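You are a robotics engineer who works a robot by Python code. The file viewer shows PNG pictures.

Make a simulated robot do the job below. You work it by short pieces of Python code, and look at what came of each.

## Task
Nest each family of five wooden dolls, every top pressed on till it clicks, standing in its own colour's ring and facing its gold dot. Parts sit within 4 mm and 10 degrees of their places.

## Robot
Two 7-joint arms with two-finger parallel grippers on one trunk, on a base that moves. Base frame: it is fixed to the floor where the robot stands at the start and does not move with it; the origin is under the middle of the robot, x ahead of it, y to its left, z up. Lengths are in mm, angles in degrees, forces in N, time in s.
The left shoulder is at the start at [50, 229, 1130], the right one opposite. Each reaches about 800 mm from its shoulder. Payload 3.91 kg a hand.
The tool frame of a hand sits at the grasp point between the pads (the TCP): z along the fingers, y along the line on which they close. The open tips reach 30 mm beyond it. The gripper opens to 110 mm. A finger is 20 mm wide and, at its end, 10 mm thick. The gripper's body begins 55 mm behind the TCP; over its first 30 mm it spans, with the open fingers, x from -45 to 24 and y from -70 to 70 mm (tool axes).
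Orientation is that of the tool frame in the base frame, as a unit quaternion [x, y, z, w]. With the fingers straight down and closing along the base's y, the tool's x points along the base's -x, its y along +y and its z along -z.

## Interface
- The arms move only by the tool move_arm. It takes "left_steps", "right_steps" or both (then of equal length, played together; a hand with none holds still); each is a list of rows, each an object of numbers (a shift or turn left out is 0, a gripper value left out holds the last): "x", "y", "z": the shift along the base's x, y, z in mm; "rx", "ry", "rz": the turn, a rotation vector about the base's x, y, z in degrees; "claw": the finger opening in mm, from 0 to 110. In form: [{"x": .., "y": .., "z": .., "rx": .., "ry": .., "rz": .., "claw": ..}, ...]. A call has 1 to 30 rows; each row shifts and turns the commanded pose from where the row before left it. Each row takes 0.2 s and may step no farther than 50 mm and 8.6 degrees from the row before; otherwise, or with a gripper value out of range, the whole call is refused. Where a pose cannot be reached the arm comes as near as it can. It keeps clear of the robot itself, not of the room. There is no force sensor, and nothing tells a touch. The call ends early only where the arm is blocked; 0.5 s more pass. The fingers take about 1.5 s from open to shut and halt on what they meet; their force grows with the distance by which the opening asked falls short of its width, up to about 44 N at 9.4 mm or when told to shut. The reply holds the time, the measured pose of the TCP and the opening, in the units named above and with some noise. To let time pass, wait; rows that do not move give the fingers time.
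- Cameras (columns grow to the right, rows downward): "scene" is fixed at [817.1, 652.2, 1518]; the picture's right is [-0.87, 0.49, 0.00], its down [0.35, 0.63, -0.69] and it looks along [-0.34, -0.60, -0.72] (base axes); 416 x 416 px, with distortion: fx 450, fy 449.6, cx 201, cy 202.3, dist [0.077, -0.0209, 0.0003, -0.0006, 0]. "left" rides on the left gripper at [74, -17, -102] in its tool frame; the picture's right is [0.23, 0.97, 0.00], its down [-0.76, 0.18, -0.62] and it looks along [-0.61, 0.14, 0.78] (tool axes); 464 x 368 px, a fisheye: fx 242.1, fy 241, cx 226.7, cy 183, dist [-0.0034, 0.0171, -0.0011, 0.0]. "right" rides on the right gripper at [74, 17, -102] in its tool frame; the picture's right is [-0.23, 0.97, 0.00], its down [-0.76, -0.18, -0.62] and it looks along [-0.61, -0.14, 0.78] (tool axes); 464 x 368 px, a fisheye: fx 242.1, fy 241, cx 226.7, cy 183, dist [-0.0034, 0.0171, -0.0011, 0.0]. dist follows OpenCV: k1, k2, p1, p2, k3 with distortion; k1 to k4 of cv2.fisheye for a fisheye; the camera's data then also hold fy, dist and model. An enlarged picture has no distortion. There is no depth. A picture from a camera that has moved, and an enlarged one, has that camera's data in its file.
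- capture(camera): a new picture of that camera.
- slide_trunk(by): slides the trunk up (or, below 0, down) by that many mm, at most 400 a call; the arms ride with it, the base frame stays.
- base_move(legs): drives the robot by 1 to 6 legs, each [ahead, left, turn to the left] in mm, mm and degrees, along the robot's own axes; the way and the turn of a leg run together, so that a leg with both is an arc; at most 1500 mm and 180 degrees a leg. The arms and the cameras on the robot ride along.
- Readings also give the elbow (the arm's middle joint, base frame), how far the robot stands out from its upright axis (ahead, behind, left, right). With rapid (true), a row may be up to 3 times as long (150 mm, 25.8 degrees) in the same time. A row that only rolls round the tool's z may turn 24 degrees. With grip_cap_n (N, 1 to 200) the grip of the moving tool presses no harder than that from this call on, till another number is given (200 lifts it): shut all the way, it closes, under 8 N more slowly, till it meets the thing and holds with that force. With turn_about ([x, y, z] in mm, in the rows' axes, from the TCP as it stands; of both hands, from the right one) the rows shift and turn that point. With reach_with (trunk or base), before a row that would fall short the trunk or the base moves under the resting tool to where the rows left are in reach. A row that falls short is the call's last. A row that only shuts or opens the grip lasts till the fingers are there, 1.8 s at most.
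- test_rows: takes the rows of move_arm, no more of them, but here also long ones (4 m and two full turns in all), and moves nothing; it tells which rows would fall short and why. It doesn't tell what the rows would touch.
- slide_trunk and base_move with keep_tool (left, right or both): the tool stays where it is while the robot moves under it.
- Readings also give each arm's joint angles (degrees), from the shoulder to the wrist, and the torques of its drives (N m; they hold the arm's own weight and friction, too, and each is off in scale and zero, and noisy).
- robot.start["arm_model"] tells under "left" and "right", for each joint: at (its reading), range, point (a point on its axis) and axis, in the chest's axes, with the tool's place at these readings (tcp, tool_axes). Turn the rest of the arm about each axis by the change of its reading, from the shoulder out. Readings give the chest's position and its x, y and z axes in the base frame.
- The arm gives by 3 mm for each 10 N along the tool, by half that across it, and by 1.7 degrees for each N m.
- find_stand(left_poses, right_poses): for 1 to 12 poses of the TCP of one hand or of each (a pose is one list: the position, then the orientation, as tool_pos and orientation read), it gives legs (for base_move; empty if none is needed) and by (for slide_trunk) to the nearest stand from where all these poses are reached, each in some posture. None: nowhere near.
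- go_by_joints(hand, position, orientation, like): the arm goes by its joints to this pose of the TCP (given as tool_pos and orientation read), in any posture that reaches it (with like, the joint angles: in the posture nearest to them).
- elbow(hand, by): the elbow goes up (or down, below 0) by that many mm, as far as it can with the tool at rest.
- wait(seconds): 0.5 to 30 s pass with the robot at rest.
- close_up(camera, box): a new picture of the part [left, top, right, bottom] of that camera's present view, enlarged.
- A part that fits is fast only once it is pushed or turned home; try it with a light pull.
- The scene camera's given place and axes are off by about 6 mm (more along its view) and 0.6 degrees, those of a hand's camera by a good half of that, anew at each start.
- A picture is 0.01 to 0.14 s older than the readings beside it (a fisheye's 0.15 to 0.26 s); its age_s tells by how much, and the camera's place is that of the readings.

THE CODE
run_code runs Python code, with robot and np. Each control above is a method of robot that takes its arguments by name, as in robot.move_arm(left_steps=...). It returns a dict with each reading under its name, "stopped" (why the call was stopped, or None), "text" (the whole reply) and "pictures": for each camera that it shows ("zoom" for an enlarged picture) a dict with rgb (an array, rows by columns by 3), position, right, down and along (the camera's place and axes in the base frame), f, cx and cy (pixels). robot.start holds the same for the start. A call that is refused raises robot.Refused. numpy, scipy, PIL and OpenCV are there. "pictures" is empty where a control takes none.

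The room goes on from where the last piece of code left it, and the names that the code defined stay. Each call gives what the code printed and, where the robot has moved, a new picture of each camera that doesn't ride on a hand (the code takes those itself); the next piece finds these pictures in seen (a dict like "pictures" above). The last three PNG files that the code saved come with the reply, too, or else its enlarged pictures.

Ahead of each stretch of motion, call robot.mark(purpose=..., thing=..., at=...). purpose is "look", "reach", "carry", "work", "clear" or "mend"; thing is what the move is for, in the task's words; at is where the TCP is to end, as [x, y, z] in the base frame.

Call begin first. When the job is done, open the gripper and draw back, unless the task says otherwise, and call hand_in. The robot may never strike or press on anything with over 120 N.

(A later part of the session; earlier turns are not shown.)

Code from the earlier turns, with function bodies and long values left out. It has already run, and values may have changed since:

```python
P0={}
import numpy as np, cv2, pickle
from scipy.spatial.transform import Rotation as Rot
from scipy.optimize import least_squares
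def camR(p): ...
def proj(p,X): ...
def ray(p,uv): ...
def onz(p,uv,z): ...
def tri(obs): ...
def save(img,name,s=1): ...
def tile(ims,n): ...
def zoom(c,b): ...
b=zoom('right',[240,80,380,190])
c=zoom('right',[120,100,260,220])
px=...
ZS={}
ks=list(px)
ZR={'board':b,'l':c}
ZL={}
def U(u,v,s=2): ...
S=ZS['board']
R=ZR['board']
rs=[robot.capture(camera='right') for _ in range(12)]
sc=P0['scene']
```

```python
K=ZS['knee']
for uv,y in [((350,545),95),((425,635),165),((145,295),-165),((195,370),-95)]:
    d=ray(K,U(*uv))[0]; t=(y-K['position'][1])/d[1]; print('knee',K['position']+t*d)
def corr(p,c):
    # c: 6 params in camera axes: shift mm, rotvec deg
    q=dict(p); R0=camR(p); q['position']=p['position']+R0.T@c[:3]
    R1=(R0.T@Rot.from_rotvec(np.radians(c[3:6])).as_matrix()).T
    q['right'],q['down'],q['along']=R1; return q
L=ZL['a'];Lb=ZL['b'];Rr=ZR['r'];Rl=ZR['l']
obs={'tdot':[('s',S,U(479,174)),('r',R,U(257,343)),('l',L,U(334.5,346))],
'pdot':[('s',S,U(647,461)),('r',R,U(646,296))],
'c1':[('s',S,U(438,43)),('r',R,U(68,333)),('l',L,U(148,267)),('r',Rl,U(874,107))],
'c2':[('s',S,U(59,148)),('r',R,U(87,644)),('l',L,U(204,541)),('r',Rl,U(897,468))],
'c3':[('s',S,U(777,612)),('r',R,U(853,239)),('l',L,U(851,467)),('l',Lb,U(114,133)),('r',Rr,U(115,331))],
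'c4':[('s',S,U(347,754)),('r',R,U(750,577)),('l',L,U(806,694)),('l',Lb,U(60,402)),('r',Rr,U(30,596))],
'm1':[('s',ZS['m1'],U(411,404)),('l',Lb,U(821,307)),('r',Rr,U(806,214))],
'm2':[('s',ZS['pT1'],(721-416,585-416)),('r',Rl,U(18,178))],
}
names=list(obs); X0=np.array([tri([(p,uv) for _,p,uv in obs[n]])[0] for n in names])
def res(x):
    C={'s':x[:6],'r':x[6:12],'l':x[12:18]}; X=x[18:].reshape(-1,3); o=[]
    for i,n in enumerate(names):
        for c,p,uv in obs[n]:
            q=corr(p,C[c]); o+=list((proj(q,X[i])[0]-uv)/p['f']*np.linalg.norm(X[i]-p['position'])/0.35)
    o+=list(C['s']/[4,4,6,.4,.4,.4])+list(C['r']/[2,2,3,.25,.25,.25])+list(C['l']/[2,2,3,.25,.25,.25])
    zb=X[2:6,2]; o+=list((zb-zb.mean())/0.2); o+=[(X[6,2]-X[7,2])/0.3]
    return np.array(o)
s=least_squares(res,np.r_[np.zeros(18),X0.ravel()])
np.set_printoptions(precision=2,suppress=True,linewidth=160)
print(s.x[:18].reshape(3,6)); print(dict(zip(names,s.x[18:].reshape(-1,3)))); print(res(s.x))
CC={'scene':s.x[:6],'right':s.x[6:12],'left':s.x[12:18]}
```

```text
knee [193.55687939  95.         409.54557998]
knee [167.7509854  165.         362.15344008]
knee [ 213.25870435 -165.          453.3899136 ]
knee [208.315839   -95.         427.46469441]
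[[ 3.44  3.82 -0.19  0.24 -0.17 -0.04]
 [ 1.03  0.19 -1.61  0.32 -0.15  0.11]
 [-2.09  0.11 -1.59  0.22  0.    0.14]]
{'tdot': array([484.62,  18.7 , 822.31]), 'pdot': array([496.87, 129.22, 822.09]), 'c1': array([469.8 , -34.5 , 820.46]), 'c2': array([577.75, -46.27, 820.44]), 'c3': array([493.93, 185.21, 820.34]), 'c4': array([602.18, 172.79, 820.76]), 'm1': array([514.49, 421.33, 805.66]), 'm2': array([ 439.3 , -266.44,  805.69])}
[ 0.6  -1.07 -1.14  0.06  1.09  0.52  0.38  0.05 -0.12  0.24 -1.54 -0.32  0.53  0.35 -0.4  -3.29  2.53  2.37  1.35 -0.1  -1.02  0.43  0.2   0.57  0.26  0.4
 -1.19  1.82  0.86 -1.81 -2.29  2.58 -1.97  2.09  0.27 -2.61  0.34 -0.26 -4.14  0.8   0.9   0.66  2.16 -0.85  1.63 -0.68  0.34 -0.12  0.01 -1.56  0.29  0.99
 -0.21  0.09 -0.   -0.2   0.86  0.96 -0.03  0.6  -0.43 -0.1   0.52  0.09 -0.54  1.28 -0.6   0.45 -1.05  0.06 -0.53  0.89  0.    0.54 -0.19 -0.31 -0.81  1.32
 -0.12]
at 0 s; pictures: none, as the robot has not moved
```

```python
lib2='''
from scipy.ndimage import map_coordinates, gaussian_filter
from scipy.interpolate import CubicSpline
def feat(p,kind):
    key='_f'+kind
    if key not in p:
        a=p['rgb'].astype(float); R,G,B=a[...,0],a[...,1],a[...,2]
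        f={'lum':(R+G+B)/3,'p':(R+B)/2-G+0.5*(R-G),'t':(G+B)/2-R,'y':(R+G)/2-B}[kind]
        p[key]=gaussian_filter(f,0.7)
    return p[key]
def search(p,uv,n,kind,sign,rng,thr=2.0):
    # sign>0: feature rises along n
    F=feat(p,kind); s=np.arange(-rng,rng+0.01,0.25)
    Q=uv[:,None,:]+n[:,None,:]*s[None,:,None]; t=np.stack([-n[:,1],n[:,0]],1)
    g=0
    for o in(-1,0,1):
        A=Q+t[:,None,:]*o
        g=g+(map_coordinates(F,[A[...,1]+.75*n[:,None,1],A[...,0]+.75*n[:,None,0]],order=1)-map_coordinates(F,[A[...,1]-.75*n[:,None,1],A[...,0]-.75*n[:,None,0]],order=1))*sign/4.5
    i=g.argmax(1); gm=g.max(1); H,W=F.shape
    w=np.clip(g-0.7*gm[:,None],0,None)*(np.abs(s[None]-s[i][:,None])<=3)+1e-12
    ss=(w*s).sum(1)/w.sum(1)
    e=uv+n*ss[:,None]
    ok=(gm>thr)&(i>0)&(i<len(s)-1)&(Q[...,0].min(1)>2)&(Q[...,0].max(1)<W-3)&(Q[...,1].min(1)>2)&(Q[...,1].max(1)<H-3)
    return e[ok],ok
def circ(c,r,n=120,a=None):
    a=np.linspace(0,2*np.pi,n,endpoint=False) if a is None else a
    return np.stack([c[0]+r*np.cos(a),c[1]+r*np.sin(a),np.full(len(a),c[2])],1)
def circ_edges(p,c,r,kind,sign,rng,thr=2.0,n=120,sel=None):
    X=circ(c,r,n); uv=proj(p,X); t=np.roll(uv,-1,0)-np.roll(uv,1,0); nn=np.stack([t[:,1],-t[:,0]],1); nn/=np.linalg.norm(nn,axis=1)[:,None]
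    if ((uv-uv.mean(0))*nn).sum()<0: nn=-nn
    if sel is not None:
        m=sel(X); uv=uv[m]; nn=nn[m]
    return search(p,uv,nn,kind,sign,rng,thr)[0]
def circ_res(p,e,c,r):
    d=ray(p,e); t=(c[2]-p['position'][2])/d[:,2]; Q=p['position'][:2]+d[:,:2]*t[:,None]-c[:2]
    rho=np.linalg.norm(Q,axis=1); u=Q/rho[:,None]; k=(u*d[:,:2]).sum(1)/d[:,2]
    return (rho-r)/np.sqrt(1+k*k)
def draw(p,ptsets,s=2):
    im=cv2.resize(p['rgb'],None,fx=s,fy=s,interpolation=cv2.INTER_CUBIC).copy()
    for pts,col in ptsets:
        for u,v in pts:
            if abs(u)<5e3 and abs(v)<5e3: cv2.circle(im,(int(round((u+.5)*s-.5)),int(round((v+.5)*s-.5))),1,col,-1)
    return im
def corr(p,c):
    q=dict(p); R0=camR(p); q['position']=p['position']+R0.T@c[:3]
    R1=(R0.T@Rot.from_rotvec(np.radians(c[3:6])).as_matrix()).T
    q['right'],q['down'],q['along']=R1; return q
'''
open('lib2.py','w').write(lib2); exec(lib2)
ZM=806.
ini={'pB1':((208,175),138),'pB2':((210,171),90),'pB3':((214,184),87),'pB4':((203,184),44),'tB1':((207,159),106),'tB2':((209,160),78),'tB3':((210,187),86),'tB4':((205,190),57)}
# heights by triangulating the rim centres
print(tri([(corr(ZS['tB2'],CC['scene']),ini['tB2'][0]),(corr(ZR['l'],CC['right']),U(583,420))]))
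print(tri([(corr(ZS['tB3'],CC['scene']),ini['tB3'][0]),(corr(ZL['b'],CC['left']),U(593,582)),(corr(ZR['r'],CC['right']),U(596,566))]))
print(tri([(corr(ZS['tB1'],CC['scene']),ini['tB1'][0]),(corr(ZR['l'],CC['right']),U(762,762))]))
B={};ims=[]
for k,(uv,hw) in ini.items():
    p=corr(ZS[k],CC['scene']); z=860
    for _ in range(3):
        c=onz(p,uv,z)[0]; r=hw/p['f']*((c-p['position'])@p['along']); z=ZM+8+1.6*r
    for rng in(7,4,2.5):
        e=circ_edges(p,c,r,'lum',1,rng)
        s=least_squares(lambda x:circ_res(p,e,np.r_[x[:2],z],x[2]),[c[0],c[1],r],loss='cauchy',f_scale=0.15); c=np.r_[s.x[:2],z]; r=s.x[2]
    B[k]=np.r_[c,r]; print(k,B[k],len(e),np.median(abs(s.fun))); ims.append(draw(p,[(e,(255,0,0)),(proj(p,circ(c,r,40)),(0,0,255))],1))
save(tile(ims,4),'a.png')
```

```text
(array([ 520.1 , -125.51,  858.5 ]), [1.0, 1.0])
(array([619.67, 367.29, 848.29]), [0.6, 1.1, 0.8])
(array([ 644.59, -103.84,  866.89]), [0.5, 0.5])
pB1 [686.3  252.02 870.7   35.05] 120 0.035604041816704325
pB2 [729.29  -7.02 858.42  28.12] 120 0.04730773487570094
pB3 [738.2  349.09 846.8   21.4 ] 120 0.019511857887762732
pB4 [737.11 -99.07 837.33  14.46] 120 0.03456949392238892
tB1 [ 646.   -100.63  870.73   34.97] 120 0.08274683726794765
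tB2 [ 522.51 -124.26  858.64   28.02] 120 0.07536229266171332
tB3 [619.72 367.28 847.79  21.34] 120 0.020942424228553788
tB4 [768.84 212.51 837.93  14.5 ] 120 0.014159821890329766
at 0 s; pictures: a.png
```

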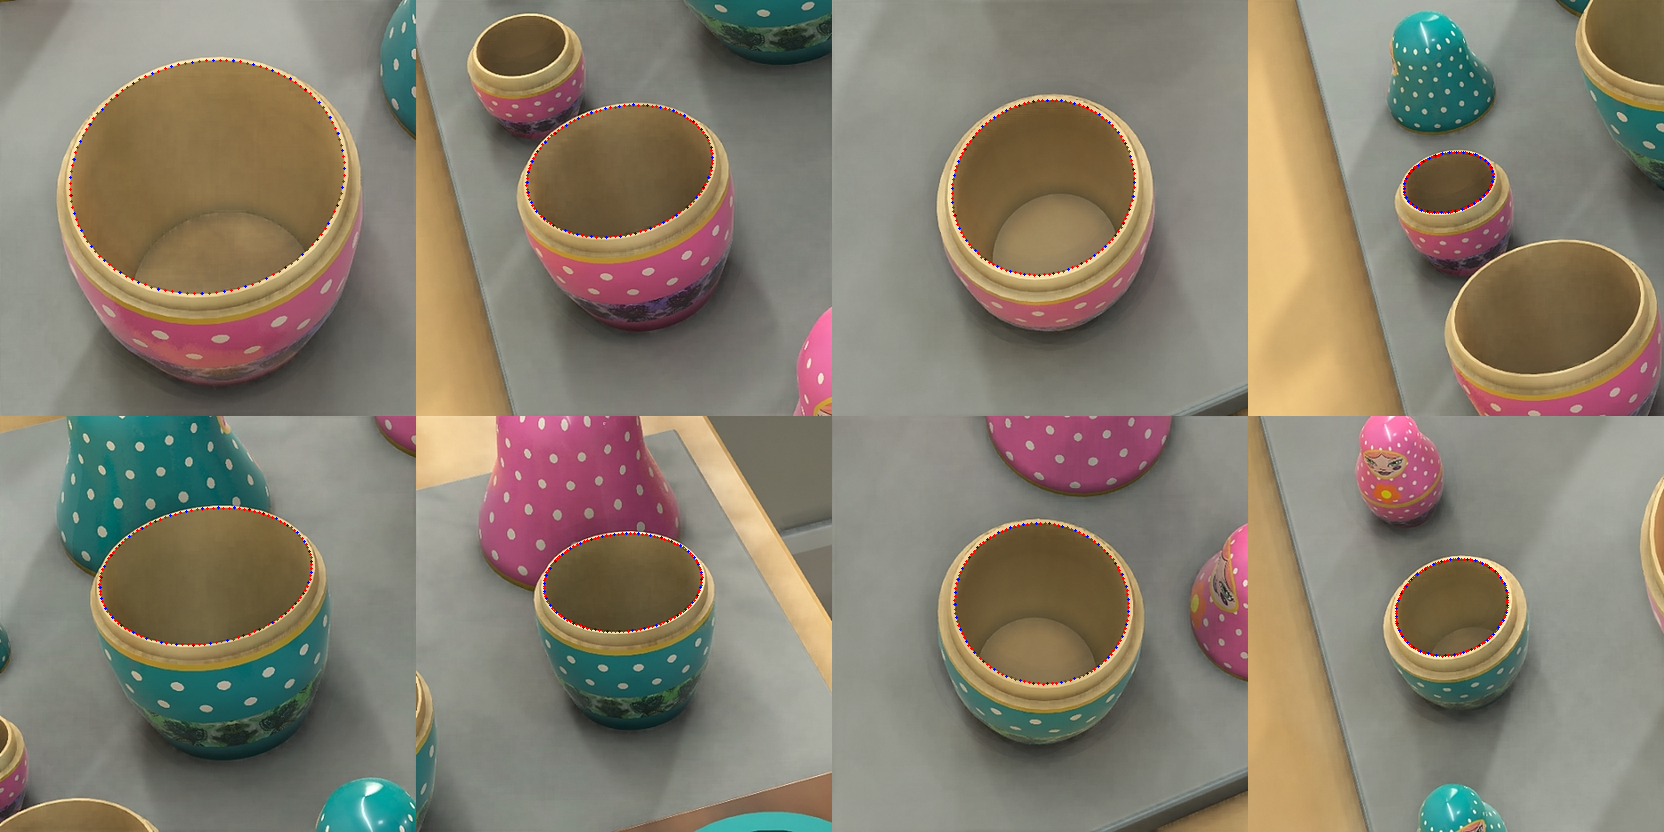

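```python
lib3='''
TK=np.array([0,0.12,0.25,0.38,0.5,0.62,0.74,0.86,0.95,1.0])
TT=np.r_[np.linspace(0,0.9,91),1-np.linspace(0.31,0,40)**2]
def topprof(kn,R,H):
    r2=CubicSpline(TK,np.r_[1,np.asarray(kn)**2,0])(TT)
    return R*np.sqrt(np.clip(r2,0,None)),H*TT
def sil_res(p,e,c,prof,A=None):
    r,h=prof; d=ray(p,e); o=p['position']-c
    if A is not None: d=d@A; o=o@A
    t=(h[None]-o[2])/d[:,2:3]; Qx=o[0]+d[:,0:1]*t; Qy=o[1]+d[:,1:2]*t
    rho=np.hypot(Qx,Qy)+1e-9; k=(Qx*d[:,0:1]+Qy*d[:,1:2])/rho/d[:,2:3]
    return ((rho-r[None])/np.sqrt(1+k*k)).min(1)
def sil_pts(p,c,prof,step=3.,A=None):
    r,h=prof; a=np.linspace(0,2*np.pi,180,endpoint=False); A=np.eye(3) if A is None else A
    ss=3; H,W=p['rgb'].shape[:2]; m=np.zeros((H*ss+600,W*ss+600),np.uint8)
    for ri,hi in zip(r,h):
        X=circ([0,0,hi],max(ri,0.01),a=a)@A.T+c
        cv2.fillPoly(m,[np.round(((proj(p,X)+.5)*ss-.5+300)*16).astype(np.int32)],1,shift=4)
    cs=cv2.findContours(m,cv2.RETR_EXTERNAL,cv2.CHAIN_APPROX_NONE)[0]
    if not cs: return np.zeros((0,2)),np.zeros((0,2))
    C=max(cs,key=len)[:,0].astype(float)
    from scipy.ndimage import gaussian_filter1d
    C=(gaussian_filter1d(C,5,axis=0,mode='wrap')-300+.5)/ss-.5
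    t=np.roll(C,-3,0)-np.roll(C,3,0); n=np.stack([t[:,1],-t[:,0]],1); n/=np.linalg.norm(n,axis=1)[:,None]+1e-9
    if ((C-C.mean(0))*n).sum()<0: n=-n
    k=max(1,int(step*ss)); return C[::k],n[::k]
def sil_edges(p,c,prof,kind,rng,step=4.,A=None,thr=5.):
    uv,n=sil_pts(p,c,prof,step,A)
    if len(uv)==0: return uv
    return search(p,uv,n,kind,-1,rng,thr)[0]
'''
open('lib3.py','w').write(lib3); exec(lib3)
RO={1:39.,2:32.1,3:25.3,4:18.4}
iniT={'pT1':(208,269),'pT2':(211,244),'pT3':(207,228),'pT4':(211,228),'tT1':(216,264),'tT2':(207,254),'tT3':(208,246),'tT4':(212,231)}
tn=list(iniT)
PS={k:corr(ZS[k],CC['scene']) for k in ZS}
x=np.r_[[0.98,0.9,0.78,0.68,0.66,0.63,0.52,0.32],[RO[i] for i in(1,2,3,4)],[1.95*RO[i] for i in(1,2,3,4)],np.ravel([onz(PS[k],iniT[k],ZM)[0,:2] for k in tn])]
def unp(x,i):
    k=tn[i]; s=int(k[2])-1; return np.r_[x[16+2*i:18+2*i],ZM+0.8],topprof(x[:8],x[8+s],x[12+s])
for rng in(20,10,5,3):
    E=[sil_edges(PS[k],*unp(x,i),k[0],rng) for i,k in enumerate(tn)]
    s=least_squares(lambda x:np.concatenate([sil_res(PS[k],E[i],*unp(x,i)) for i,k in enumerate(tn)]),x,loss='cauchy',f_scale=0.05*rng,max_nfev=25); x=s.x
    print(rng,np.median(abs(s.fun)))
print(x[:8],x[8:12],x[12:16]); print(dict(zip(tn,x[16:].reshape(-1,2))))
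xT=x.copy()
save(tile([draw(PS[k],[(E[i],(255,0,0)),(sil_pts(PS[k],*unp(x,i),8)[0],(0,0,255))],1) for i,k in enumerate(tn)],4),'a.png')
```

```text
20 0.20069208856653017
10 0.10467580473028515
5 0.08080330196982534
3 0.07148394762998882
[0.98 0.88 0.79 0.72 0.7  0.68 0.58 0.46] [39.09 32.18 25.26 18.63] [73.23 60.43 47.38 34.02]
{'pT1': array([ 500.31, -224.44]), 'pT2': array([688.49,  97.15]), 'pT3': array([569.83, 305.38]), 'pT4': array([559.46, 380.04]), 'tT1': array([ 630.54, -216.1 ]), 'tT2': array([585.87, 218.86]), 'tT3': array([635.53,   7.55]), 'tT4': array([ 722.22, -177.1 ])}
at 0 s; pictures: a.png
```

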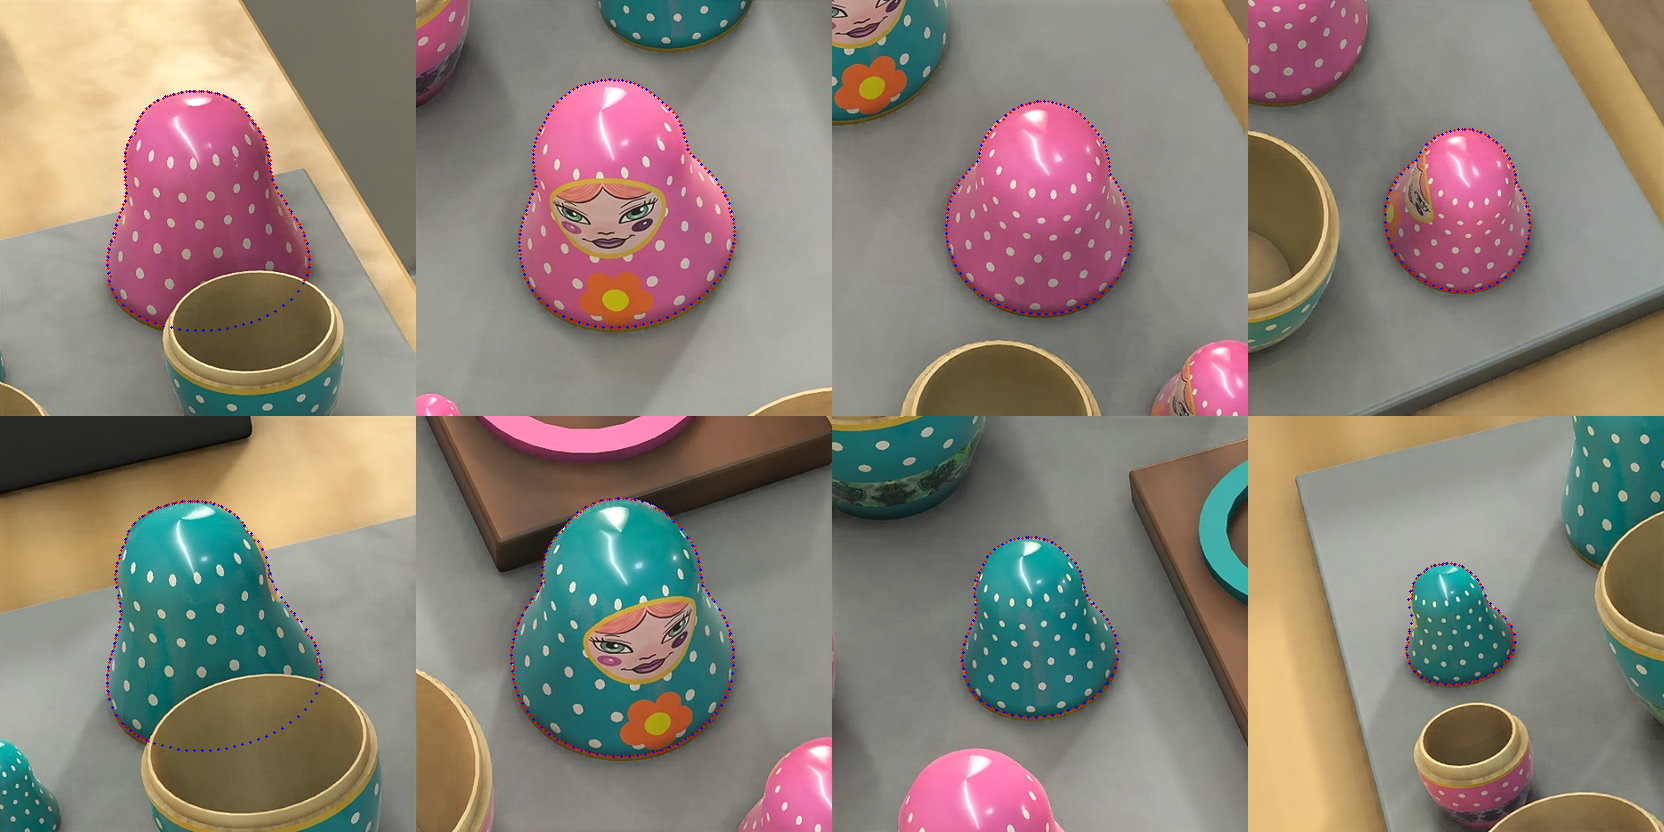

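```python
def toolpose(rd,h): return np.array(rd[h+'_tool_pos'],float),Rot.from_quat(rd[h+'_orientation']).as_matrix()
ims=[];FZ={}
for h in['right','left']:
    t,Rt=toolpose(robot.start,h); p=P0[h]
    print(h,'cam in tool',Rt.T@(p['position']-t),(camR(p)@Rt).round(4))
    for sg in(-1,1):
        X=np.array([[10,sg*55,30],[-10,sg*55,30],[10,sg*55,0],[-10,sg*55,0],[10,sg*65,30]])@Rt.T+t
        u=proj(p,X[:2]).mean(0); z=zoom(h,[u[0]-38,u[1]-28,u[0]+38,u[1]+48]); FZ[h,sg]=z
        ims.append(draw(z,[(proj(z,X),(255,0,0)),(proj(corr(z,CC[h]),X),(0,255,0))],2))
        print(proj(z,X)*2)
save(tile(ims[:2],2),'a.png');save(tile(ims[2:],2),'b.png')
```

```text
right cam in tool [  73.84   17.95 -103.34] [[-0.22  0.97 -0.  ]
 [-0.76 -0.18 -0.62]
 [-0.61 -0.14  0.78]]
[[425.26 229.88]
 [564.55 491.86]
 [254.35 533.16]
 [431.3  812.5 ]
 [272.69 262.34]]
[[425.32 233.67]
 [426.44 538.63]
 [607.64 482.25]
 [591.48 819.88]
 [607.58 194.89]]
left cam in tool [  73.53  -14.85 -101.3 ] [[ 0.23  0.97 -0.  ]
 [-0.76  0.18 -0.62]
 [-0.61  0.14  0.78]]
[[500.97 237.99]
 [505.67 541.53]
 [305.07 485.89]
 [329.81 822.53]
 [318.4  199.38]]
[[503.56 224.92]
 [363.78 493.64]
 [672.91 537.57]
 [494.99 824.22]
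 [660.4  258.09]]
at 0 s; pictures: a.png, b.png
```

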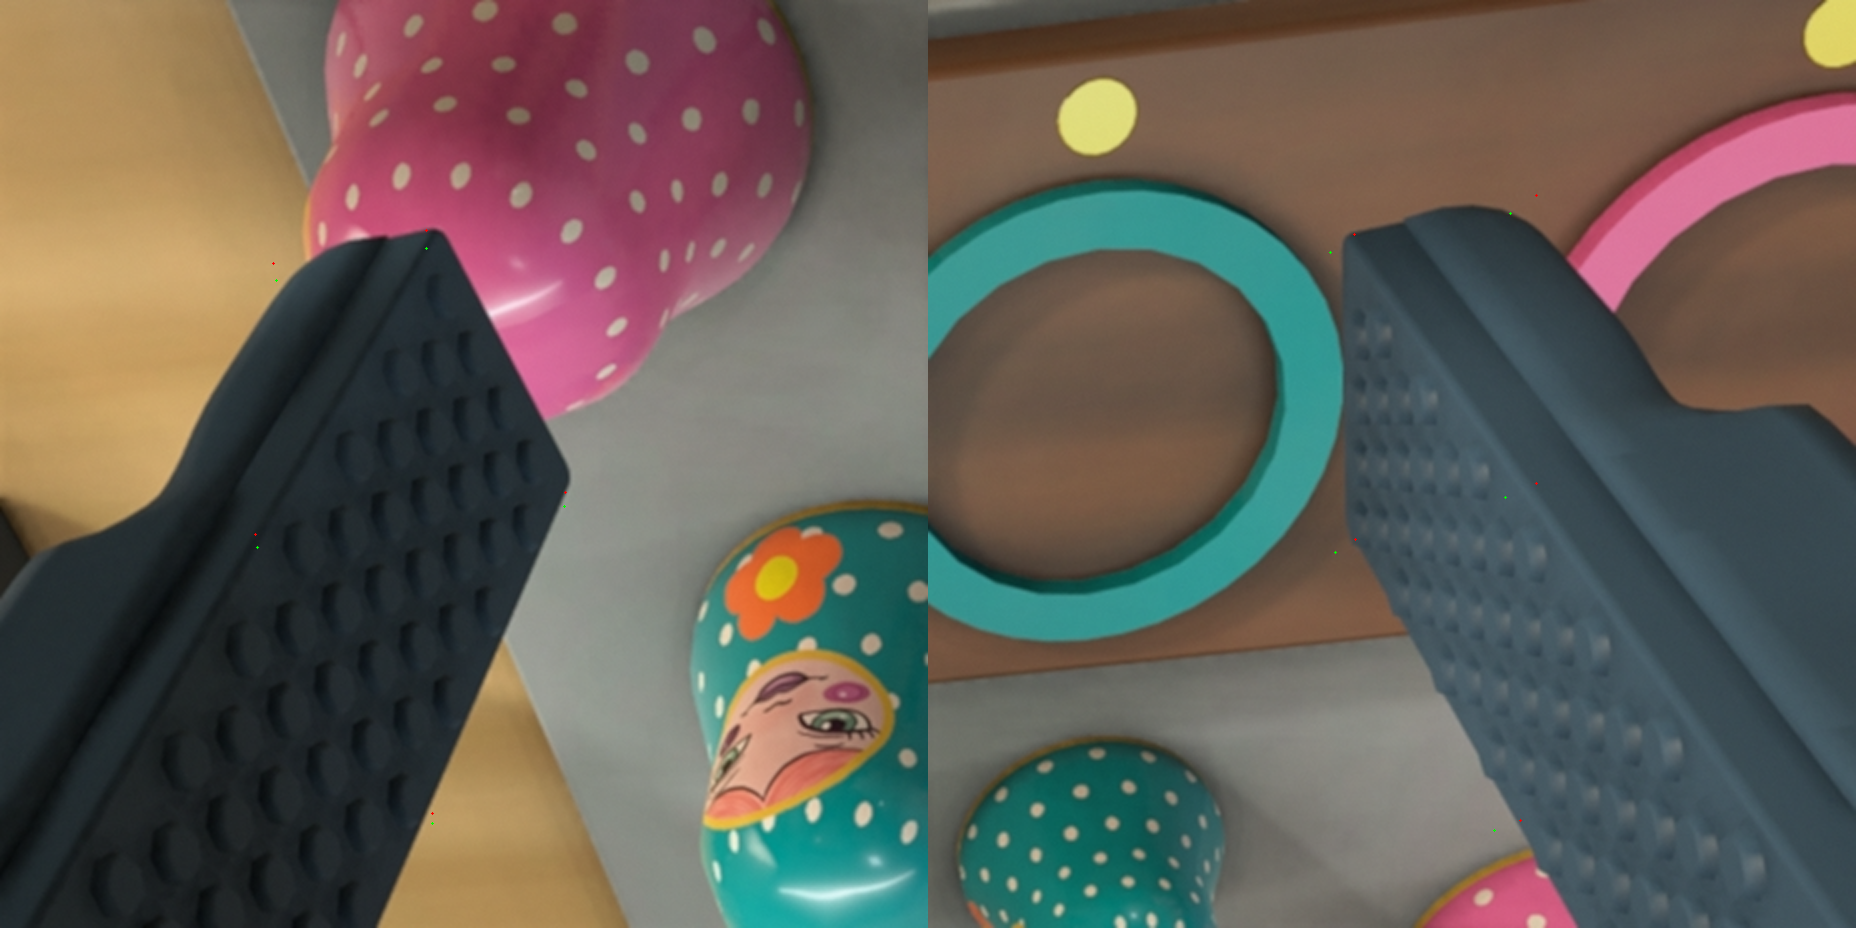

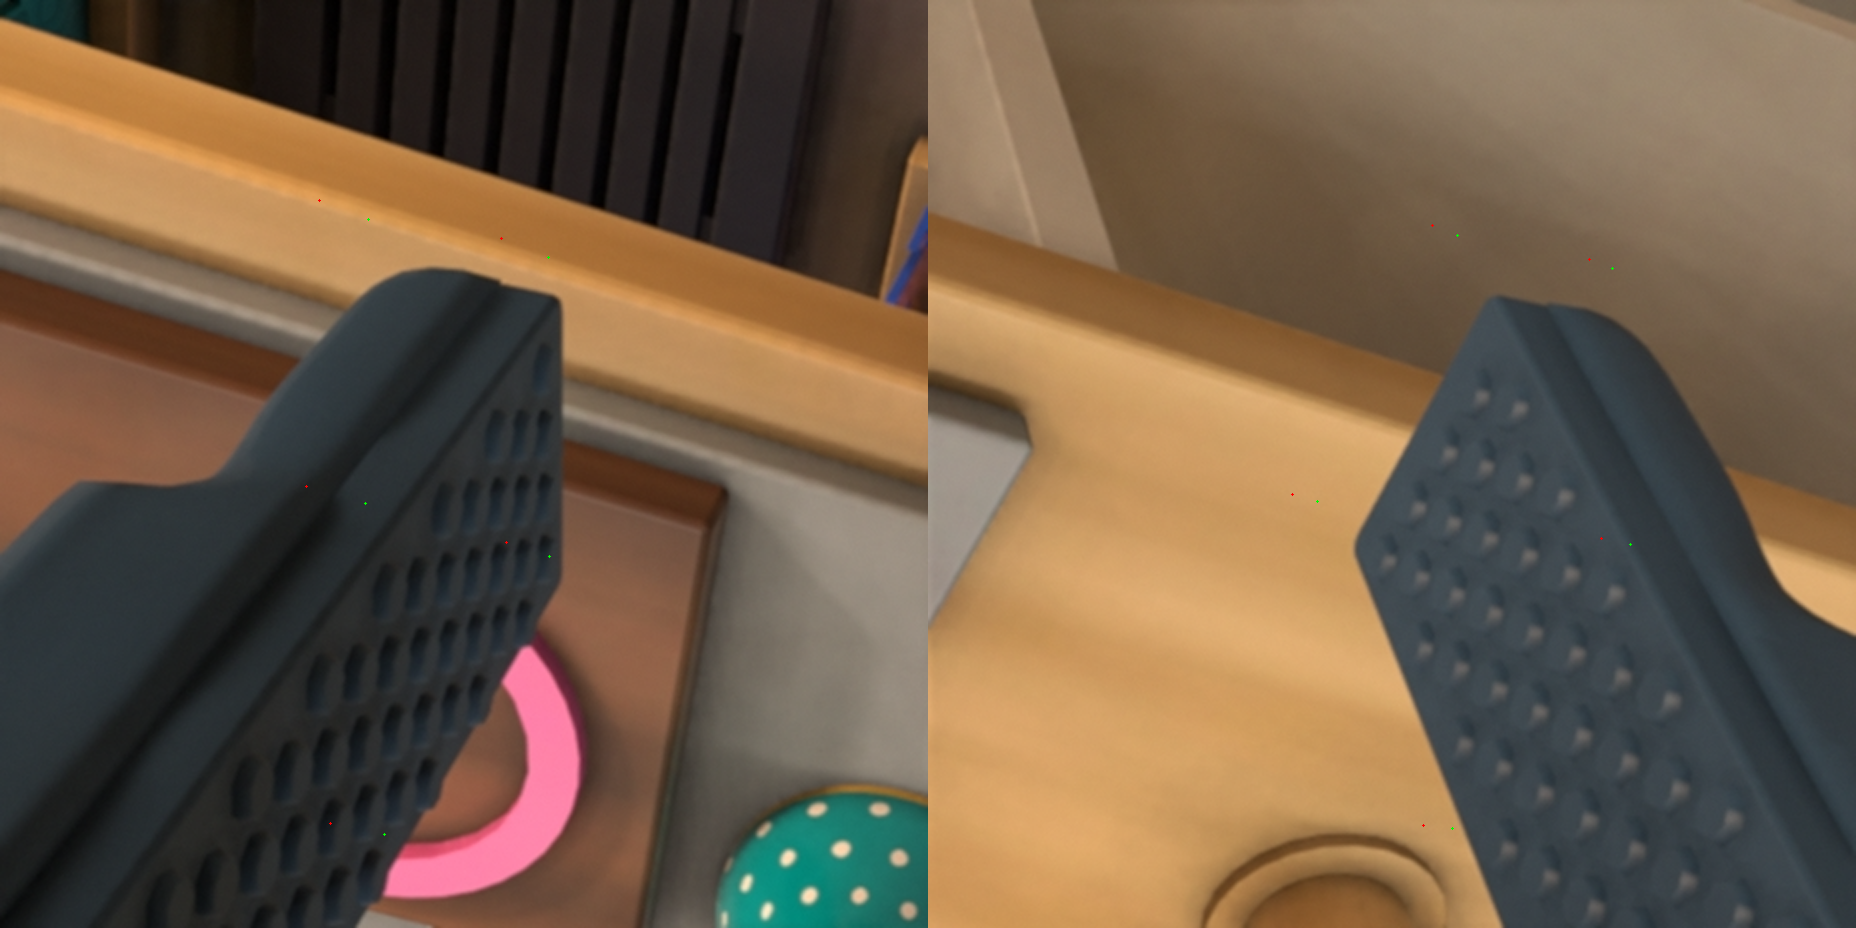

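```python
ims=[]
for k in ['pB1','pB3','tB3','tB4','pB2','tB1','tB2','pB4']:
    p=PS[k]; c0=B[k][:3]; ri=B[k][3]; out=[k]
    cam=p['position']; u=(cam-c0)[:2]; u/=np.linalg.norm(u); sets=[]
    near=lambda X,th=0.25:((X[:,:2]-c0[:2])@u)>th*np.linalg.norm(X[:,:2]-c0[:2],axis=1)
    # lower edge of the gold band, upper edge of the gold band
    for nm,kind,sg,dz,r0 in[('goldlo',k[0],1,-7.5,ri+4),('goldhi','y',1,-5.5,ri+4)]:
        z=c0[2]+dz; r=r0
        for rng in(5,3):
            e=circ_edges(p,np.r_[c0[:2],z],r,kind,sg,rng,sel=near)
            s=least_squares(lambda x:np.r_[circ_res(p,e,np.r_[c0[:2],x[0]],x[1]),(x[1]-r0)*0.1],[z,r],loss='cauchy',f_scale=0.15); z,r=s.x
        out+=[nm,round(z-c0[2],2),round(r,2)]; sets+=[(e,(255,0,0))]
    print(out); ims.append(draw(p,sets,2)[60:760,60:780])
save(tile(ims[:4],2),'a.png')
# floors by hand-picked points
for k,pts in {'pB1':[U(272,552),U(320,474),U(400,430),U(470,423),U(550,446),U(607,495)],'pB3':[(993-832,255),(1005-832,220),(1030-832,200),(1058-832,194),(1090-832,202),(1114-832,232)],'tB3':[(981-832,247),(997-832,216),(1037-832,201),(1072-832,213),(1094-832,243)]}.items():
    s=least_squares(lambda x:circ_res(PS[k],np.array(pts,float),np.r_[B[k][:2],x[0]],x[1]),[810,15]); print(k,'floor below lip',B[k][2]-s.x[0],s.x[1],s.fun)
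RG={}
p=PS['board']; sets=[]
for k,uv in[('t',U(301,215)),('p',U(458,512))]:
    c=onz(p,uv,826)[0]; ro=39.;ri=30.
    for rng in(6,3):
        e1=circ_edges(p,c,ro,'lum',-1,rng);e2=circ_edges(p,c,ri,'lum',1,rng)
        s=least_squares(lambda x:np.r_[circ_res(p,e1,np.r_[x[:2],826],x[2]),circ_res(p,e2,np.r_[x[:2],826],x[3])],[c[0],c[1],ro,ri],loss='cauchy',f_scale=0.3); c=np.r_[s.x[:2],826]; ro,ri=s.x[2:]
    print(k,s.x); RG[k]=c; sets+=[(e1,(255,0,0)),(e2,(0,0,255))]
save(draw(p,sets),'b.png')
save(tile([ZS['pS']['rgb'][120:300,110:290],ZS['tS']['rgb'][120:300,120:300]],2),'c.png',4)
```

```text
['pB1', 'goldlo', np.float64(-7.95), np.float64(39.04), 'goldhi', np.float64(-5.56), np.float64(38.77)]
['pB3', 'goldlo', np.float64(-7.16), np.float64(25.37), 'goldhi', np.float64(-6.41), np.float64(24.82)]
['tB3', 'goldlo', np.float64(-7.02), np.float64(25.36), 'goldhi', np.float64(-6.57), np.float64(24.58)]
['tB4', 'goldlo', np.float64(-6.56), np.float64(18.49), 'goldhi', np.float64(-5.49), np.float64(17.98)]
['pB2', 'goldlo', np.float64(-7.46), np.float64(32.11), 'goldhi', np.float64(-5.34), np.float64(31.88)]
['tB1', 'goldlo', np.float64(-7.85), np.float64(39.03), 'goldhi', np.float64(-5.29), np.float64(38.7)]
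['tB2', 'goldlo', np.float64(-7.32), np.float64(32.13), 'goldhi', np.float64(-5.31), np.float64(31.72)]
['pB4', 'goldlo', np.float64(-6.61), np.float64(18.38), 'goldhi', np.float64(-5.22), np.float64(18.13)]
pB1 floor below lip 56.971098518096824 24.5366374883745 [ 0.07  0.28  0.13 -0.13 -0.32 -0.03]
pB3 floor below lip 37.13269699641228 15.063347879958561 [ 0.25  0.39  0.11 -0.24 -0.28 -0.24]
tB3 floor below lip 36.1719122792025 14.563040338006184 [-0.23 -0.17 -0.02  0.03  0.39]
t [534.39  12.4   40.35  31.05]
p [546.48 122.85  40.35  31.08]
at 0 s; pictures: a.png, b.png, c.png
```

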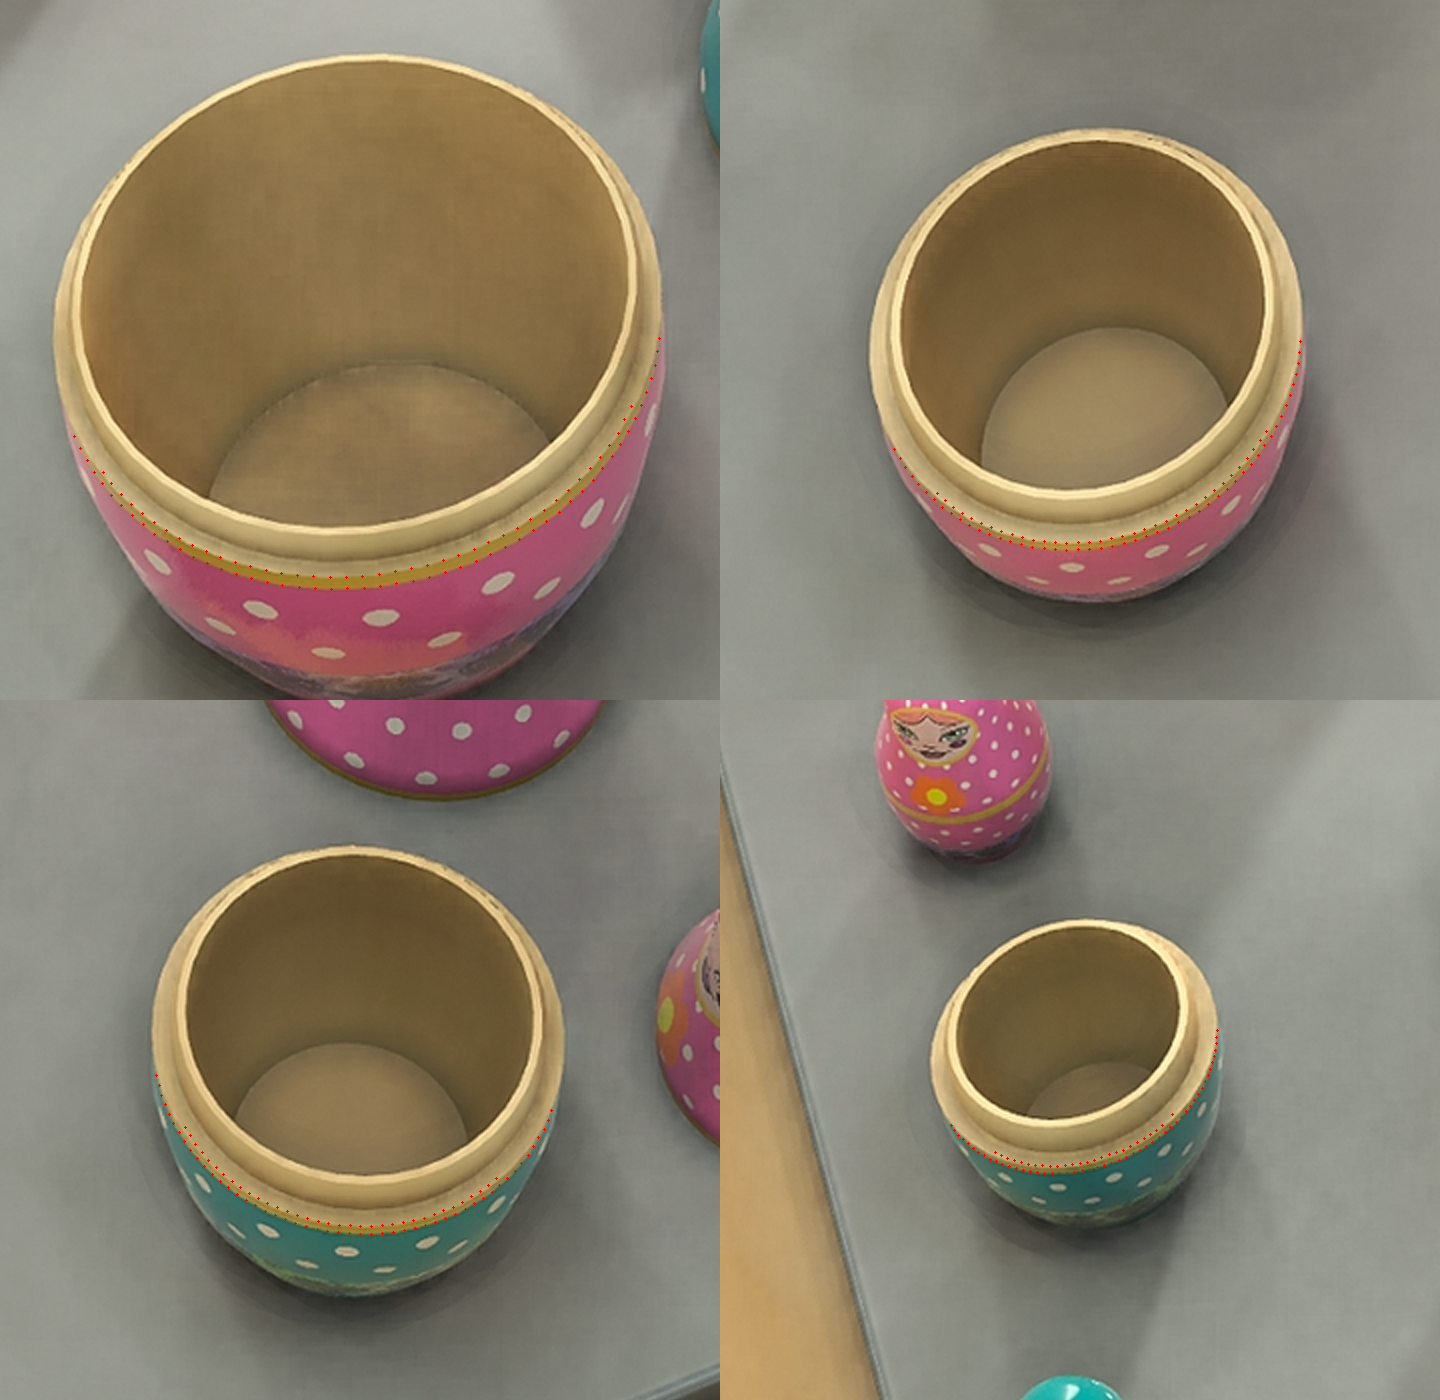

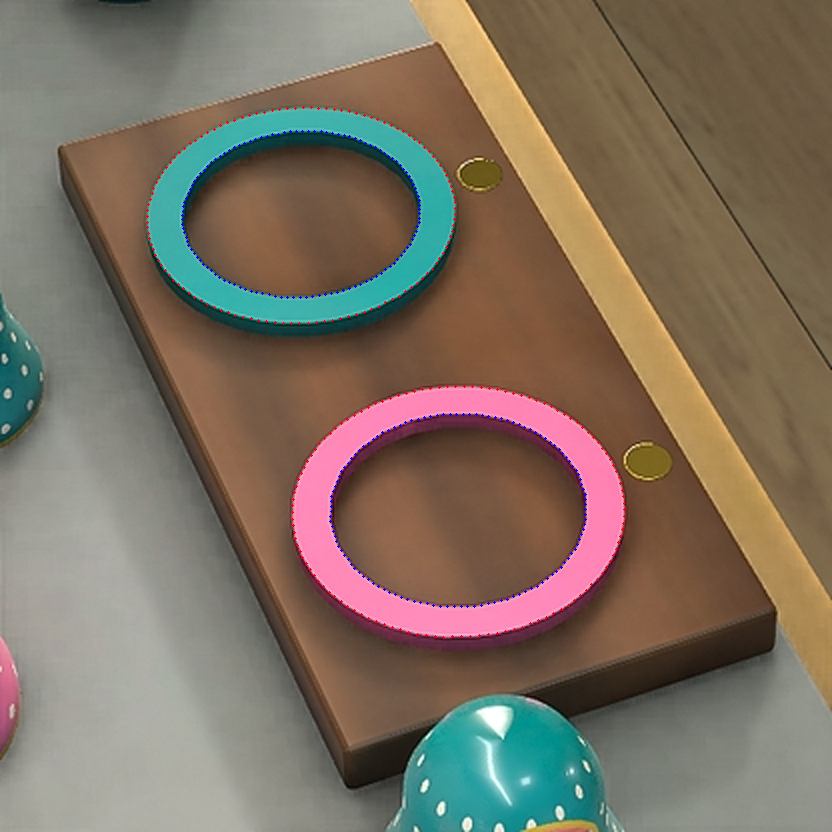

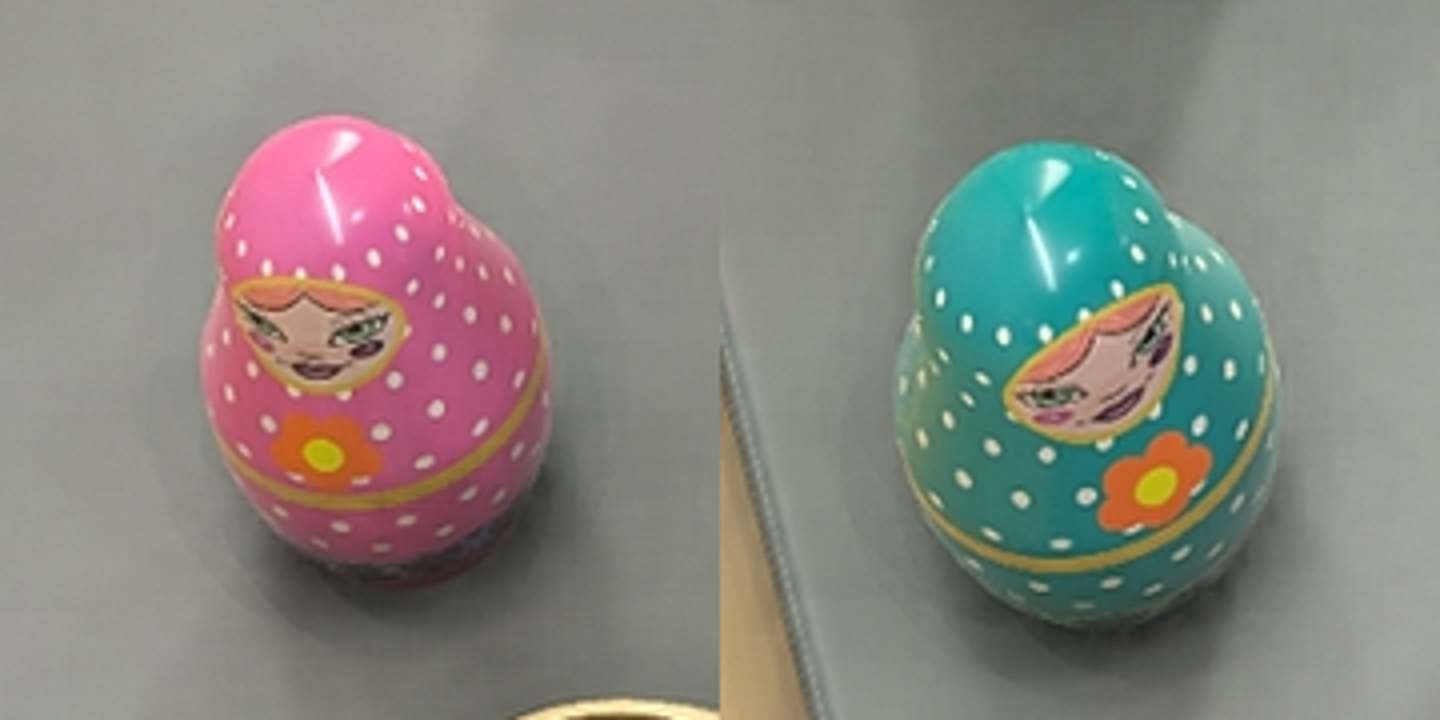

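```python
lib4='''
import copy
from scipy.sparse import lil_matrix
def prof_top(sh,s,z0=0.):
    R=sh['R'][s-1]; r,h=topprof(sh['kn'],R,sh['ht'][0]*R)
    g=0.06*R; m=h>g
    return np.r_[np.interp(g,h,r),r[m]],np.r_[g,h[m]]+z0
def seam(sh,s): return sh['hs'][0]*sh['R'][s-1]
def lipz(sh,s): return seam(sh,s)+5.3
def prof_bot(sh,s,t0=0.):
    R=sh['R'][s-1]; t=np.linspace(t0,1,40)
    return R*CubicSpline([0,.3,.6,.85,1],np.r_[sh['kb'],1])(t),t*seam(sh,s)
def prof_of(sh,o,full=False):
    s=o['s']
    if o['k']=='T':
        r,h=prof_top(sh,s)
        return (np.r_[r[0],r],np.r_[0,h]) if full else (r,h)
    if o['k']=='B':
        r,h=prof_bot(sh,s); return np.r_[r,r[-1]-2,r[-1]-3],np.r_[h,h[-1]+.1,h[-1]+5.3]
    if o['k']=='D':
        r,h=prof_top(sh,s,seam(sh,s)); rb,hb=prof_bot(sh,s,0. if full else 0.45); return np.r_[rb,r],np.r_[hb,h]
def box_hit(o,d,lo,hi):
    with np.errstate(divide='ignore',invalid='ignore'):
        t1=(np.array(lo)-o)/d; t2=(np.array(hi)-o)/d
    return np.maximum(np.minimum(t1,t2).max(1),0)<np.maximum(t1,t2).min(1)
def free_of_hand(p,e,hand,m=1.5):
    if hand is None or len(e)==0: return np.ones(len(e),bool)
    t,Rt,g=hand; o=Rt.T@(p['position']-t); d=ray(p,e)@Rt; g=g/2
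    hit=box_hit(o,d,[-45,-72,-120],[27,72,-53])
    for sg in(-1,1):
        for lo,hi in[([-10-m,g-m,-60],[10+m,g+10+m,30+m]),([-12-m,g-m,-60],[12+m,g+17+m,4]),([-16,g-3,-60],[18,g+30,-42])]:
            lo=list(lo);hi=list(hi)
            if sg<0: lo[1],hi[1]=-hi[1],-lo[1]
            hit|=box_hit(o,d,lo,hi)
    return ~hit
def free_of_objs(p,e,name,OB,sh,skip=()):
    ok=np.ones(len(e),bool)
    if len(e)==0: return ok
    me=OB[name]; dm=np.linalg.norm((me['c']-p['position'])[:2])
    for k,o in OB.items():
        if k==name or k in skip or o['k'] not in'TBD' or o.get('hid'): continue
        if np.linalg.norm((o['c']-me['c'])[:2])>200: continue
        if np.linalg.norm((o['c']-me['c'])[:2])<10: continue
        same=k[0]==name[0] and o['k']!='B'
        if np.linalg.norm((o['c']-p['position'])[:2])<dm or o['c'][2]>me['c'][2]+30 or me['k']=='R':
            ok&=sil_res(p,e,o['c'],prof_of(sh,o,True))>1.2
    return ok
def get_obs(p,name,OB,sh,rng,hand=None,skip=(),thin=1):
    o=OB[name]; c=o['c']; out=[]
    pxmm=p['f']/max(((c+[0,0,25]-p['position'])@p['along']),30); rp=max(2.5,rng*pxmm)
    if o['k'] in'TD':
        e=sil_edges(p,c,prof_of(sh,o),name[0],rp,step=7.)
        if o['k']=='D' and len(e):
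            # leave out the dark band near the foot
            pr=prof_of(sh,o); lo=sil_res(p,e,c,(pr[0][:2],pr[1][:2])); e=e[lo>sil_res(p,e,c,pr)+0.5]
        out.append(('sil',e))
    if o['k']=='B':
        s=o['s']; R=sh['R'][s-1]
        e=circ_edges(p,c+[0,0,lipz(sh,s)],R-sh['w'][0],'lum',1,rp,n=60)
        if o.get('inner') and len(e):
            oi=OB[o['inner']]; pr=prof_of(sh,oi,True); m=pr[1]+oi['c'][2]>c[2]+lipz(sh,s)
            e=e[sil_res(p,e,oi['c'],(pr[0][m],pr[1][m]))>1.2]
        out.append(('lip',e))
        u=(p['position']-c)[:2]; D=np.linalg.norm(u); u/=D; dz=p['position'][2]-c[2]-seam(sh,s)
        near=lambda X:(((X[:,:2]-c[:2])@u)/R*D-R)>0.22*dz
        if near(circ(c,R,60)).sum()>4: out.append(('gold',circ_edges(p,c+[0,0,seam(sh,s)-0.063*R],R,name[0],1,rp,n=60,sel=near)))
    if o['k']=='R':
        out.append(('ro',circ_edges(p,c+[0,0,sh['rh'][0]],sh['rr'][0],'lum',-1,min(rp,1.2*pxmm+1.5),n=60)))
        out.append(('ri',circ_edges(p,c+[0,0,sh['rh'][0]],sh['rr'][1],'lum',1,min(rp,1.2*pxmm+1.5),n=60)))
    res=[]
    for t,e in out:
        if len(e): e=e[free_of_hand(p,e,hand)&free_of_objs(p,e,name,OB,sh,skip)]
        if len(e)>4: res.append((t,e[::thin]))
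    return res
def obs_res(p,o,c,sh,t,e,A=None):
    if t=='sil': return sil_res(p,e,c,prof_of(sh,o),A)
    if t=='ro': return circ_res(p,e,c+[0,0,sh['rh'][0]],sh['rr'][0])
    if t=='ri': return circ_res(p,e,c+[0,0,sh['rh'][0]],sh['rr'][1])
    s=o['s']; R=sh['R'][s-1]
    if t=='lip': return circ_res(p,e,c+[0,0,lipz(sh,s)],R-sh['w'][0])
    if t=='gold': return circ_res(p,e,c+[0,0,seam(sh,s)-0.063*R],R)
def obj_box(p,o,sh,pad=5,minw=60):
    if o['k']=='R': X=circ(o['c'],42,24)
    else:
        r,h=prof_of(sh,o,True); X=np.concatenate([circ(o['c']+[0,0,hh],rr,16) for rr,hh in zip(r[::6],h[::6])])
    if ((X-p['position'])@p['along']).min()<20: return None
    u=proj(p,X); lo=u.min(0); hi=u.max(0); m=(lo+hi)/2; w=max((hi-lo).max()+2*pad,minw)/2
    H,W=p['rgb'].shape[:2]; w=min(w,H/2)
    if not(0<m[0]<W and 0<m[1]<H): return None
    m=np.clip(m,[w,w],[W-w,H-w]); return [m[0]-w,m[1]-w,m[0]+w,m[1]+w]
'''
open('lib4.py','w').write(lib4); exec(lib4)
SH={'R':np.array([39.05,32.15,25.3,18.45,11.6]),'ht':np.array([1.93]),'hs':np.array([1.43]),'kn':np.array([0.985,0.89,0.79,0.72,0.70,0.68,0.59,0.46])[[0,1,2,3,4,5,6,7]],
    'kb':np.array([0.66,0.85,0.96,0.995]),'w':np.array([4.0]),'rr':np.array([40.35,31.05]),'rh':np.array([4.5])}
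SH['kn']=xT[:8].copy()
OB={}
for i,k in enumerate(tn): OB[k]={'k':'T','s':int(k[2]),'c':np.r_[xT[16+2*i:18+2*i]-[0.5,0.8],ZM]}
for k in B:
    s=int(k[2]); OB[k]={'k':'B','s':s,'c':np.r_[onz(PS[k],proj(PS[k],B[k][:3]),ZM+lipz(SH,s))[0,:2],ZM]}
OB['pS']={'k':'D','s':5,'c':np.r_[onz(PS['pS'],(110+378/4,120+385/4),ZM+16.6)[0,:2],ZM]}
OB['tS']={'k':'D','s':5,'c':np.r_[onz(PS['tS'],(120+(1090-720)/4,120+420/4),ZM+16.6)[0,:2],ZM]}
for k in 'pt': OB[k+'R']={'k':'R','c':np.r_[RG[k][:2],821.5]}
SHOT=[]
def shoot(cam,rd,names=None,maxd=620):
    p=robot.capture(camera=cam)['pictures'][cam]; hand=None
    if cam!='scene': hand=(*toolpose(rd,cam),rd[cam+'_finger_gap'])
    q=corr(p,CC[cam]); pics={}
    for k,o in OB.items():
        if (names is not None and k not in names) or o.get('hid'): continue
        b=obj_box(q,o,SH,pad=6,minw=64 if cam=='scene' else 70)
        if b is None: continue
        if cam!='scene':
            if np.linalg.norm(o['c']-p['position'])>maxd: continue
            e=proj(q,circ(o['c']+[0,0,0 if o['k']=='R' else 25],20,12))
            if free_of_hand(q,e,hand).mean()<0.3: continue
            if np.degrees(np.arccos(ray(q,e).mean(0)@q['along']))>60: continue
        pics[k]=zoom(cam,b)
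    return {'cam':cam,'p':p,'hand':hand,'pics':pics,'d':np.zeros(6),'OB':copy.deepcopy(OB)}
for c in['scene','right','left']:
    SHOT.append(shoot(c,robot.start)); print(c,list(SHOT[-1]['pics']))
def cp(S,p): return corr(p,CC[S['cam']]+S['d'])
def extract(S,rng):
    S['obs']={}
    for k,p in S['pics'].items():
        q=cp(S,p); ob=get_obs(q,k,S['OB'],SH,rng,S['hand'])
        for kk in q:
            if kk.startswith('_f'): p[kk]=q[kk]
        if ob: S['obs'][k]=ob
def show(S,name,n=5,keys=None,s=1):
    ims=[]
    for k,p in S['pics'].items():
        if keys and k not in keys: continue
        q=cp(S,p); o=S['OB'][k]; sets=[(e,(255,0,0)) for t,e in S.get('obs',{}).get(k,[])]
        if o['k']!='R': sets.append((sil_pts(q,o['c'],prof_of(SH,o,True),14)[0],(0,0,255)))
        ims.append(draw(q,sets,s))
    save(tile(ims,n),name)
for S,n in zip(SHOT,'abc'): extract(S,2.5); show(S,n+'.png')
```

```text
scene ['pT1', 'pT2', 'pT3', 'pT4', 'tT1', 'tT2', 'tT3', 'tT4', 'pB1', 'pB2', 'pB3', 'pB4', 'tB1', 'tB2', 'tB3', 'tB4', 'pS', 'tS', 'pR', 'tR']
right ['pT1', 'pT3', 'pT4', 'tT1', 'tT2', 'tT3', 'tB1', 'tB2', 'pR', 'tR']
left ['pT3', 'pT4', 'tT2', 'tB2', 'tB3', 'tR']
at 0 s; pictures: none, as the robot has not moved
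```

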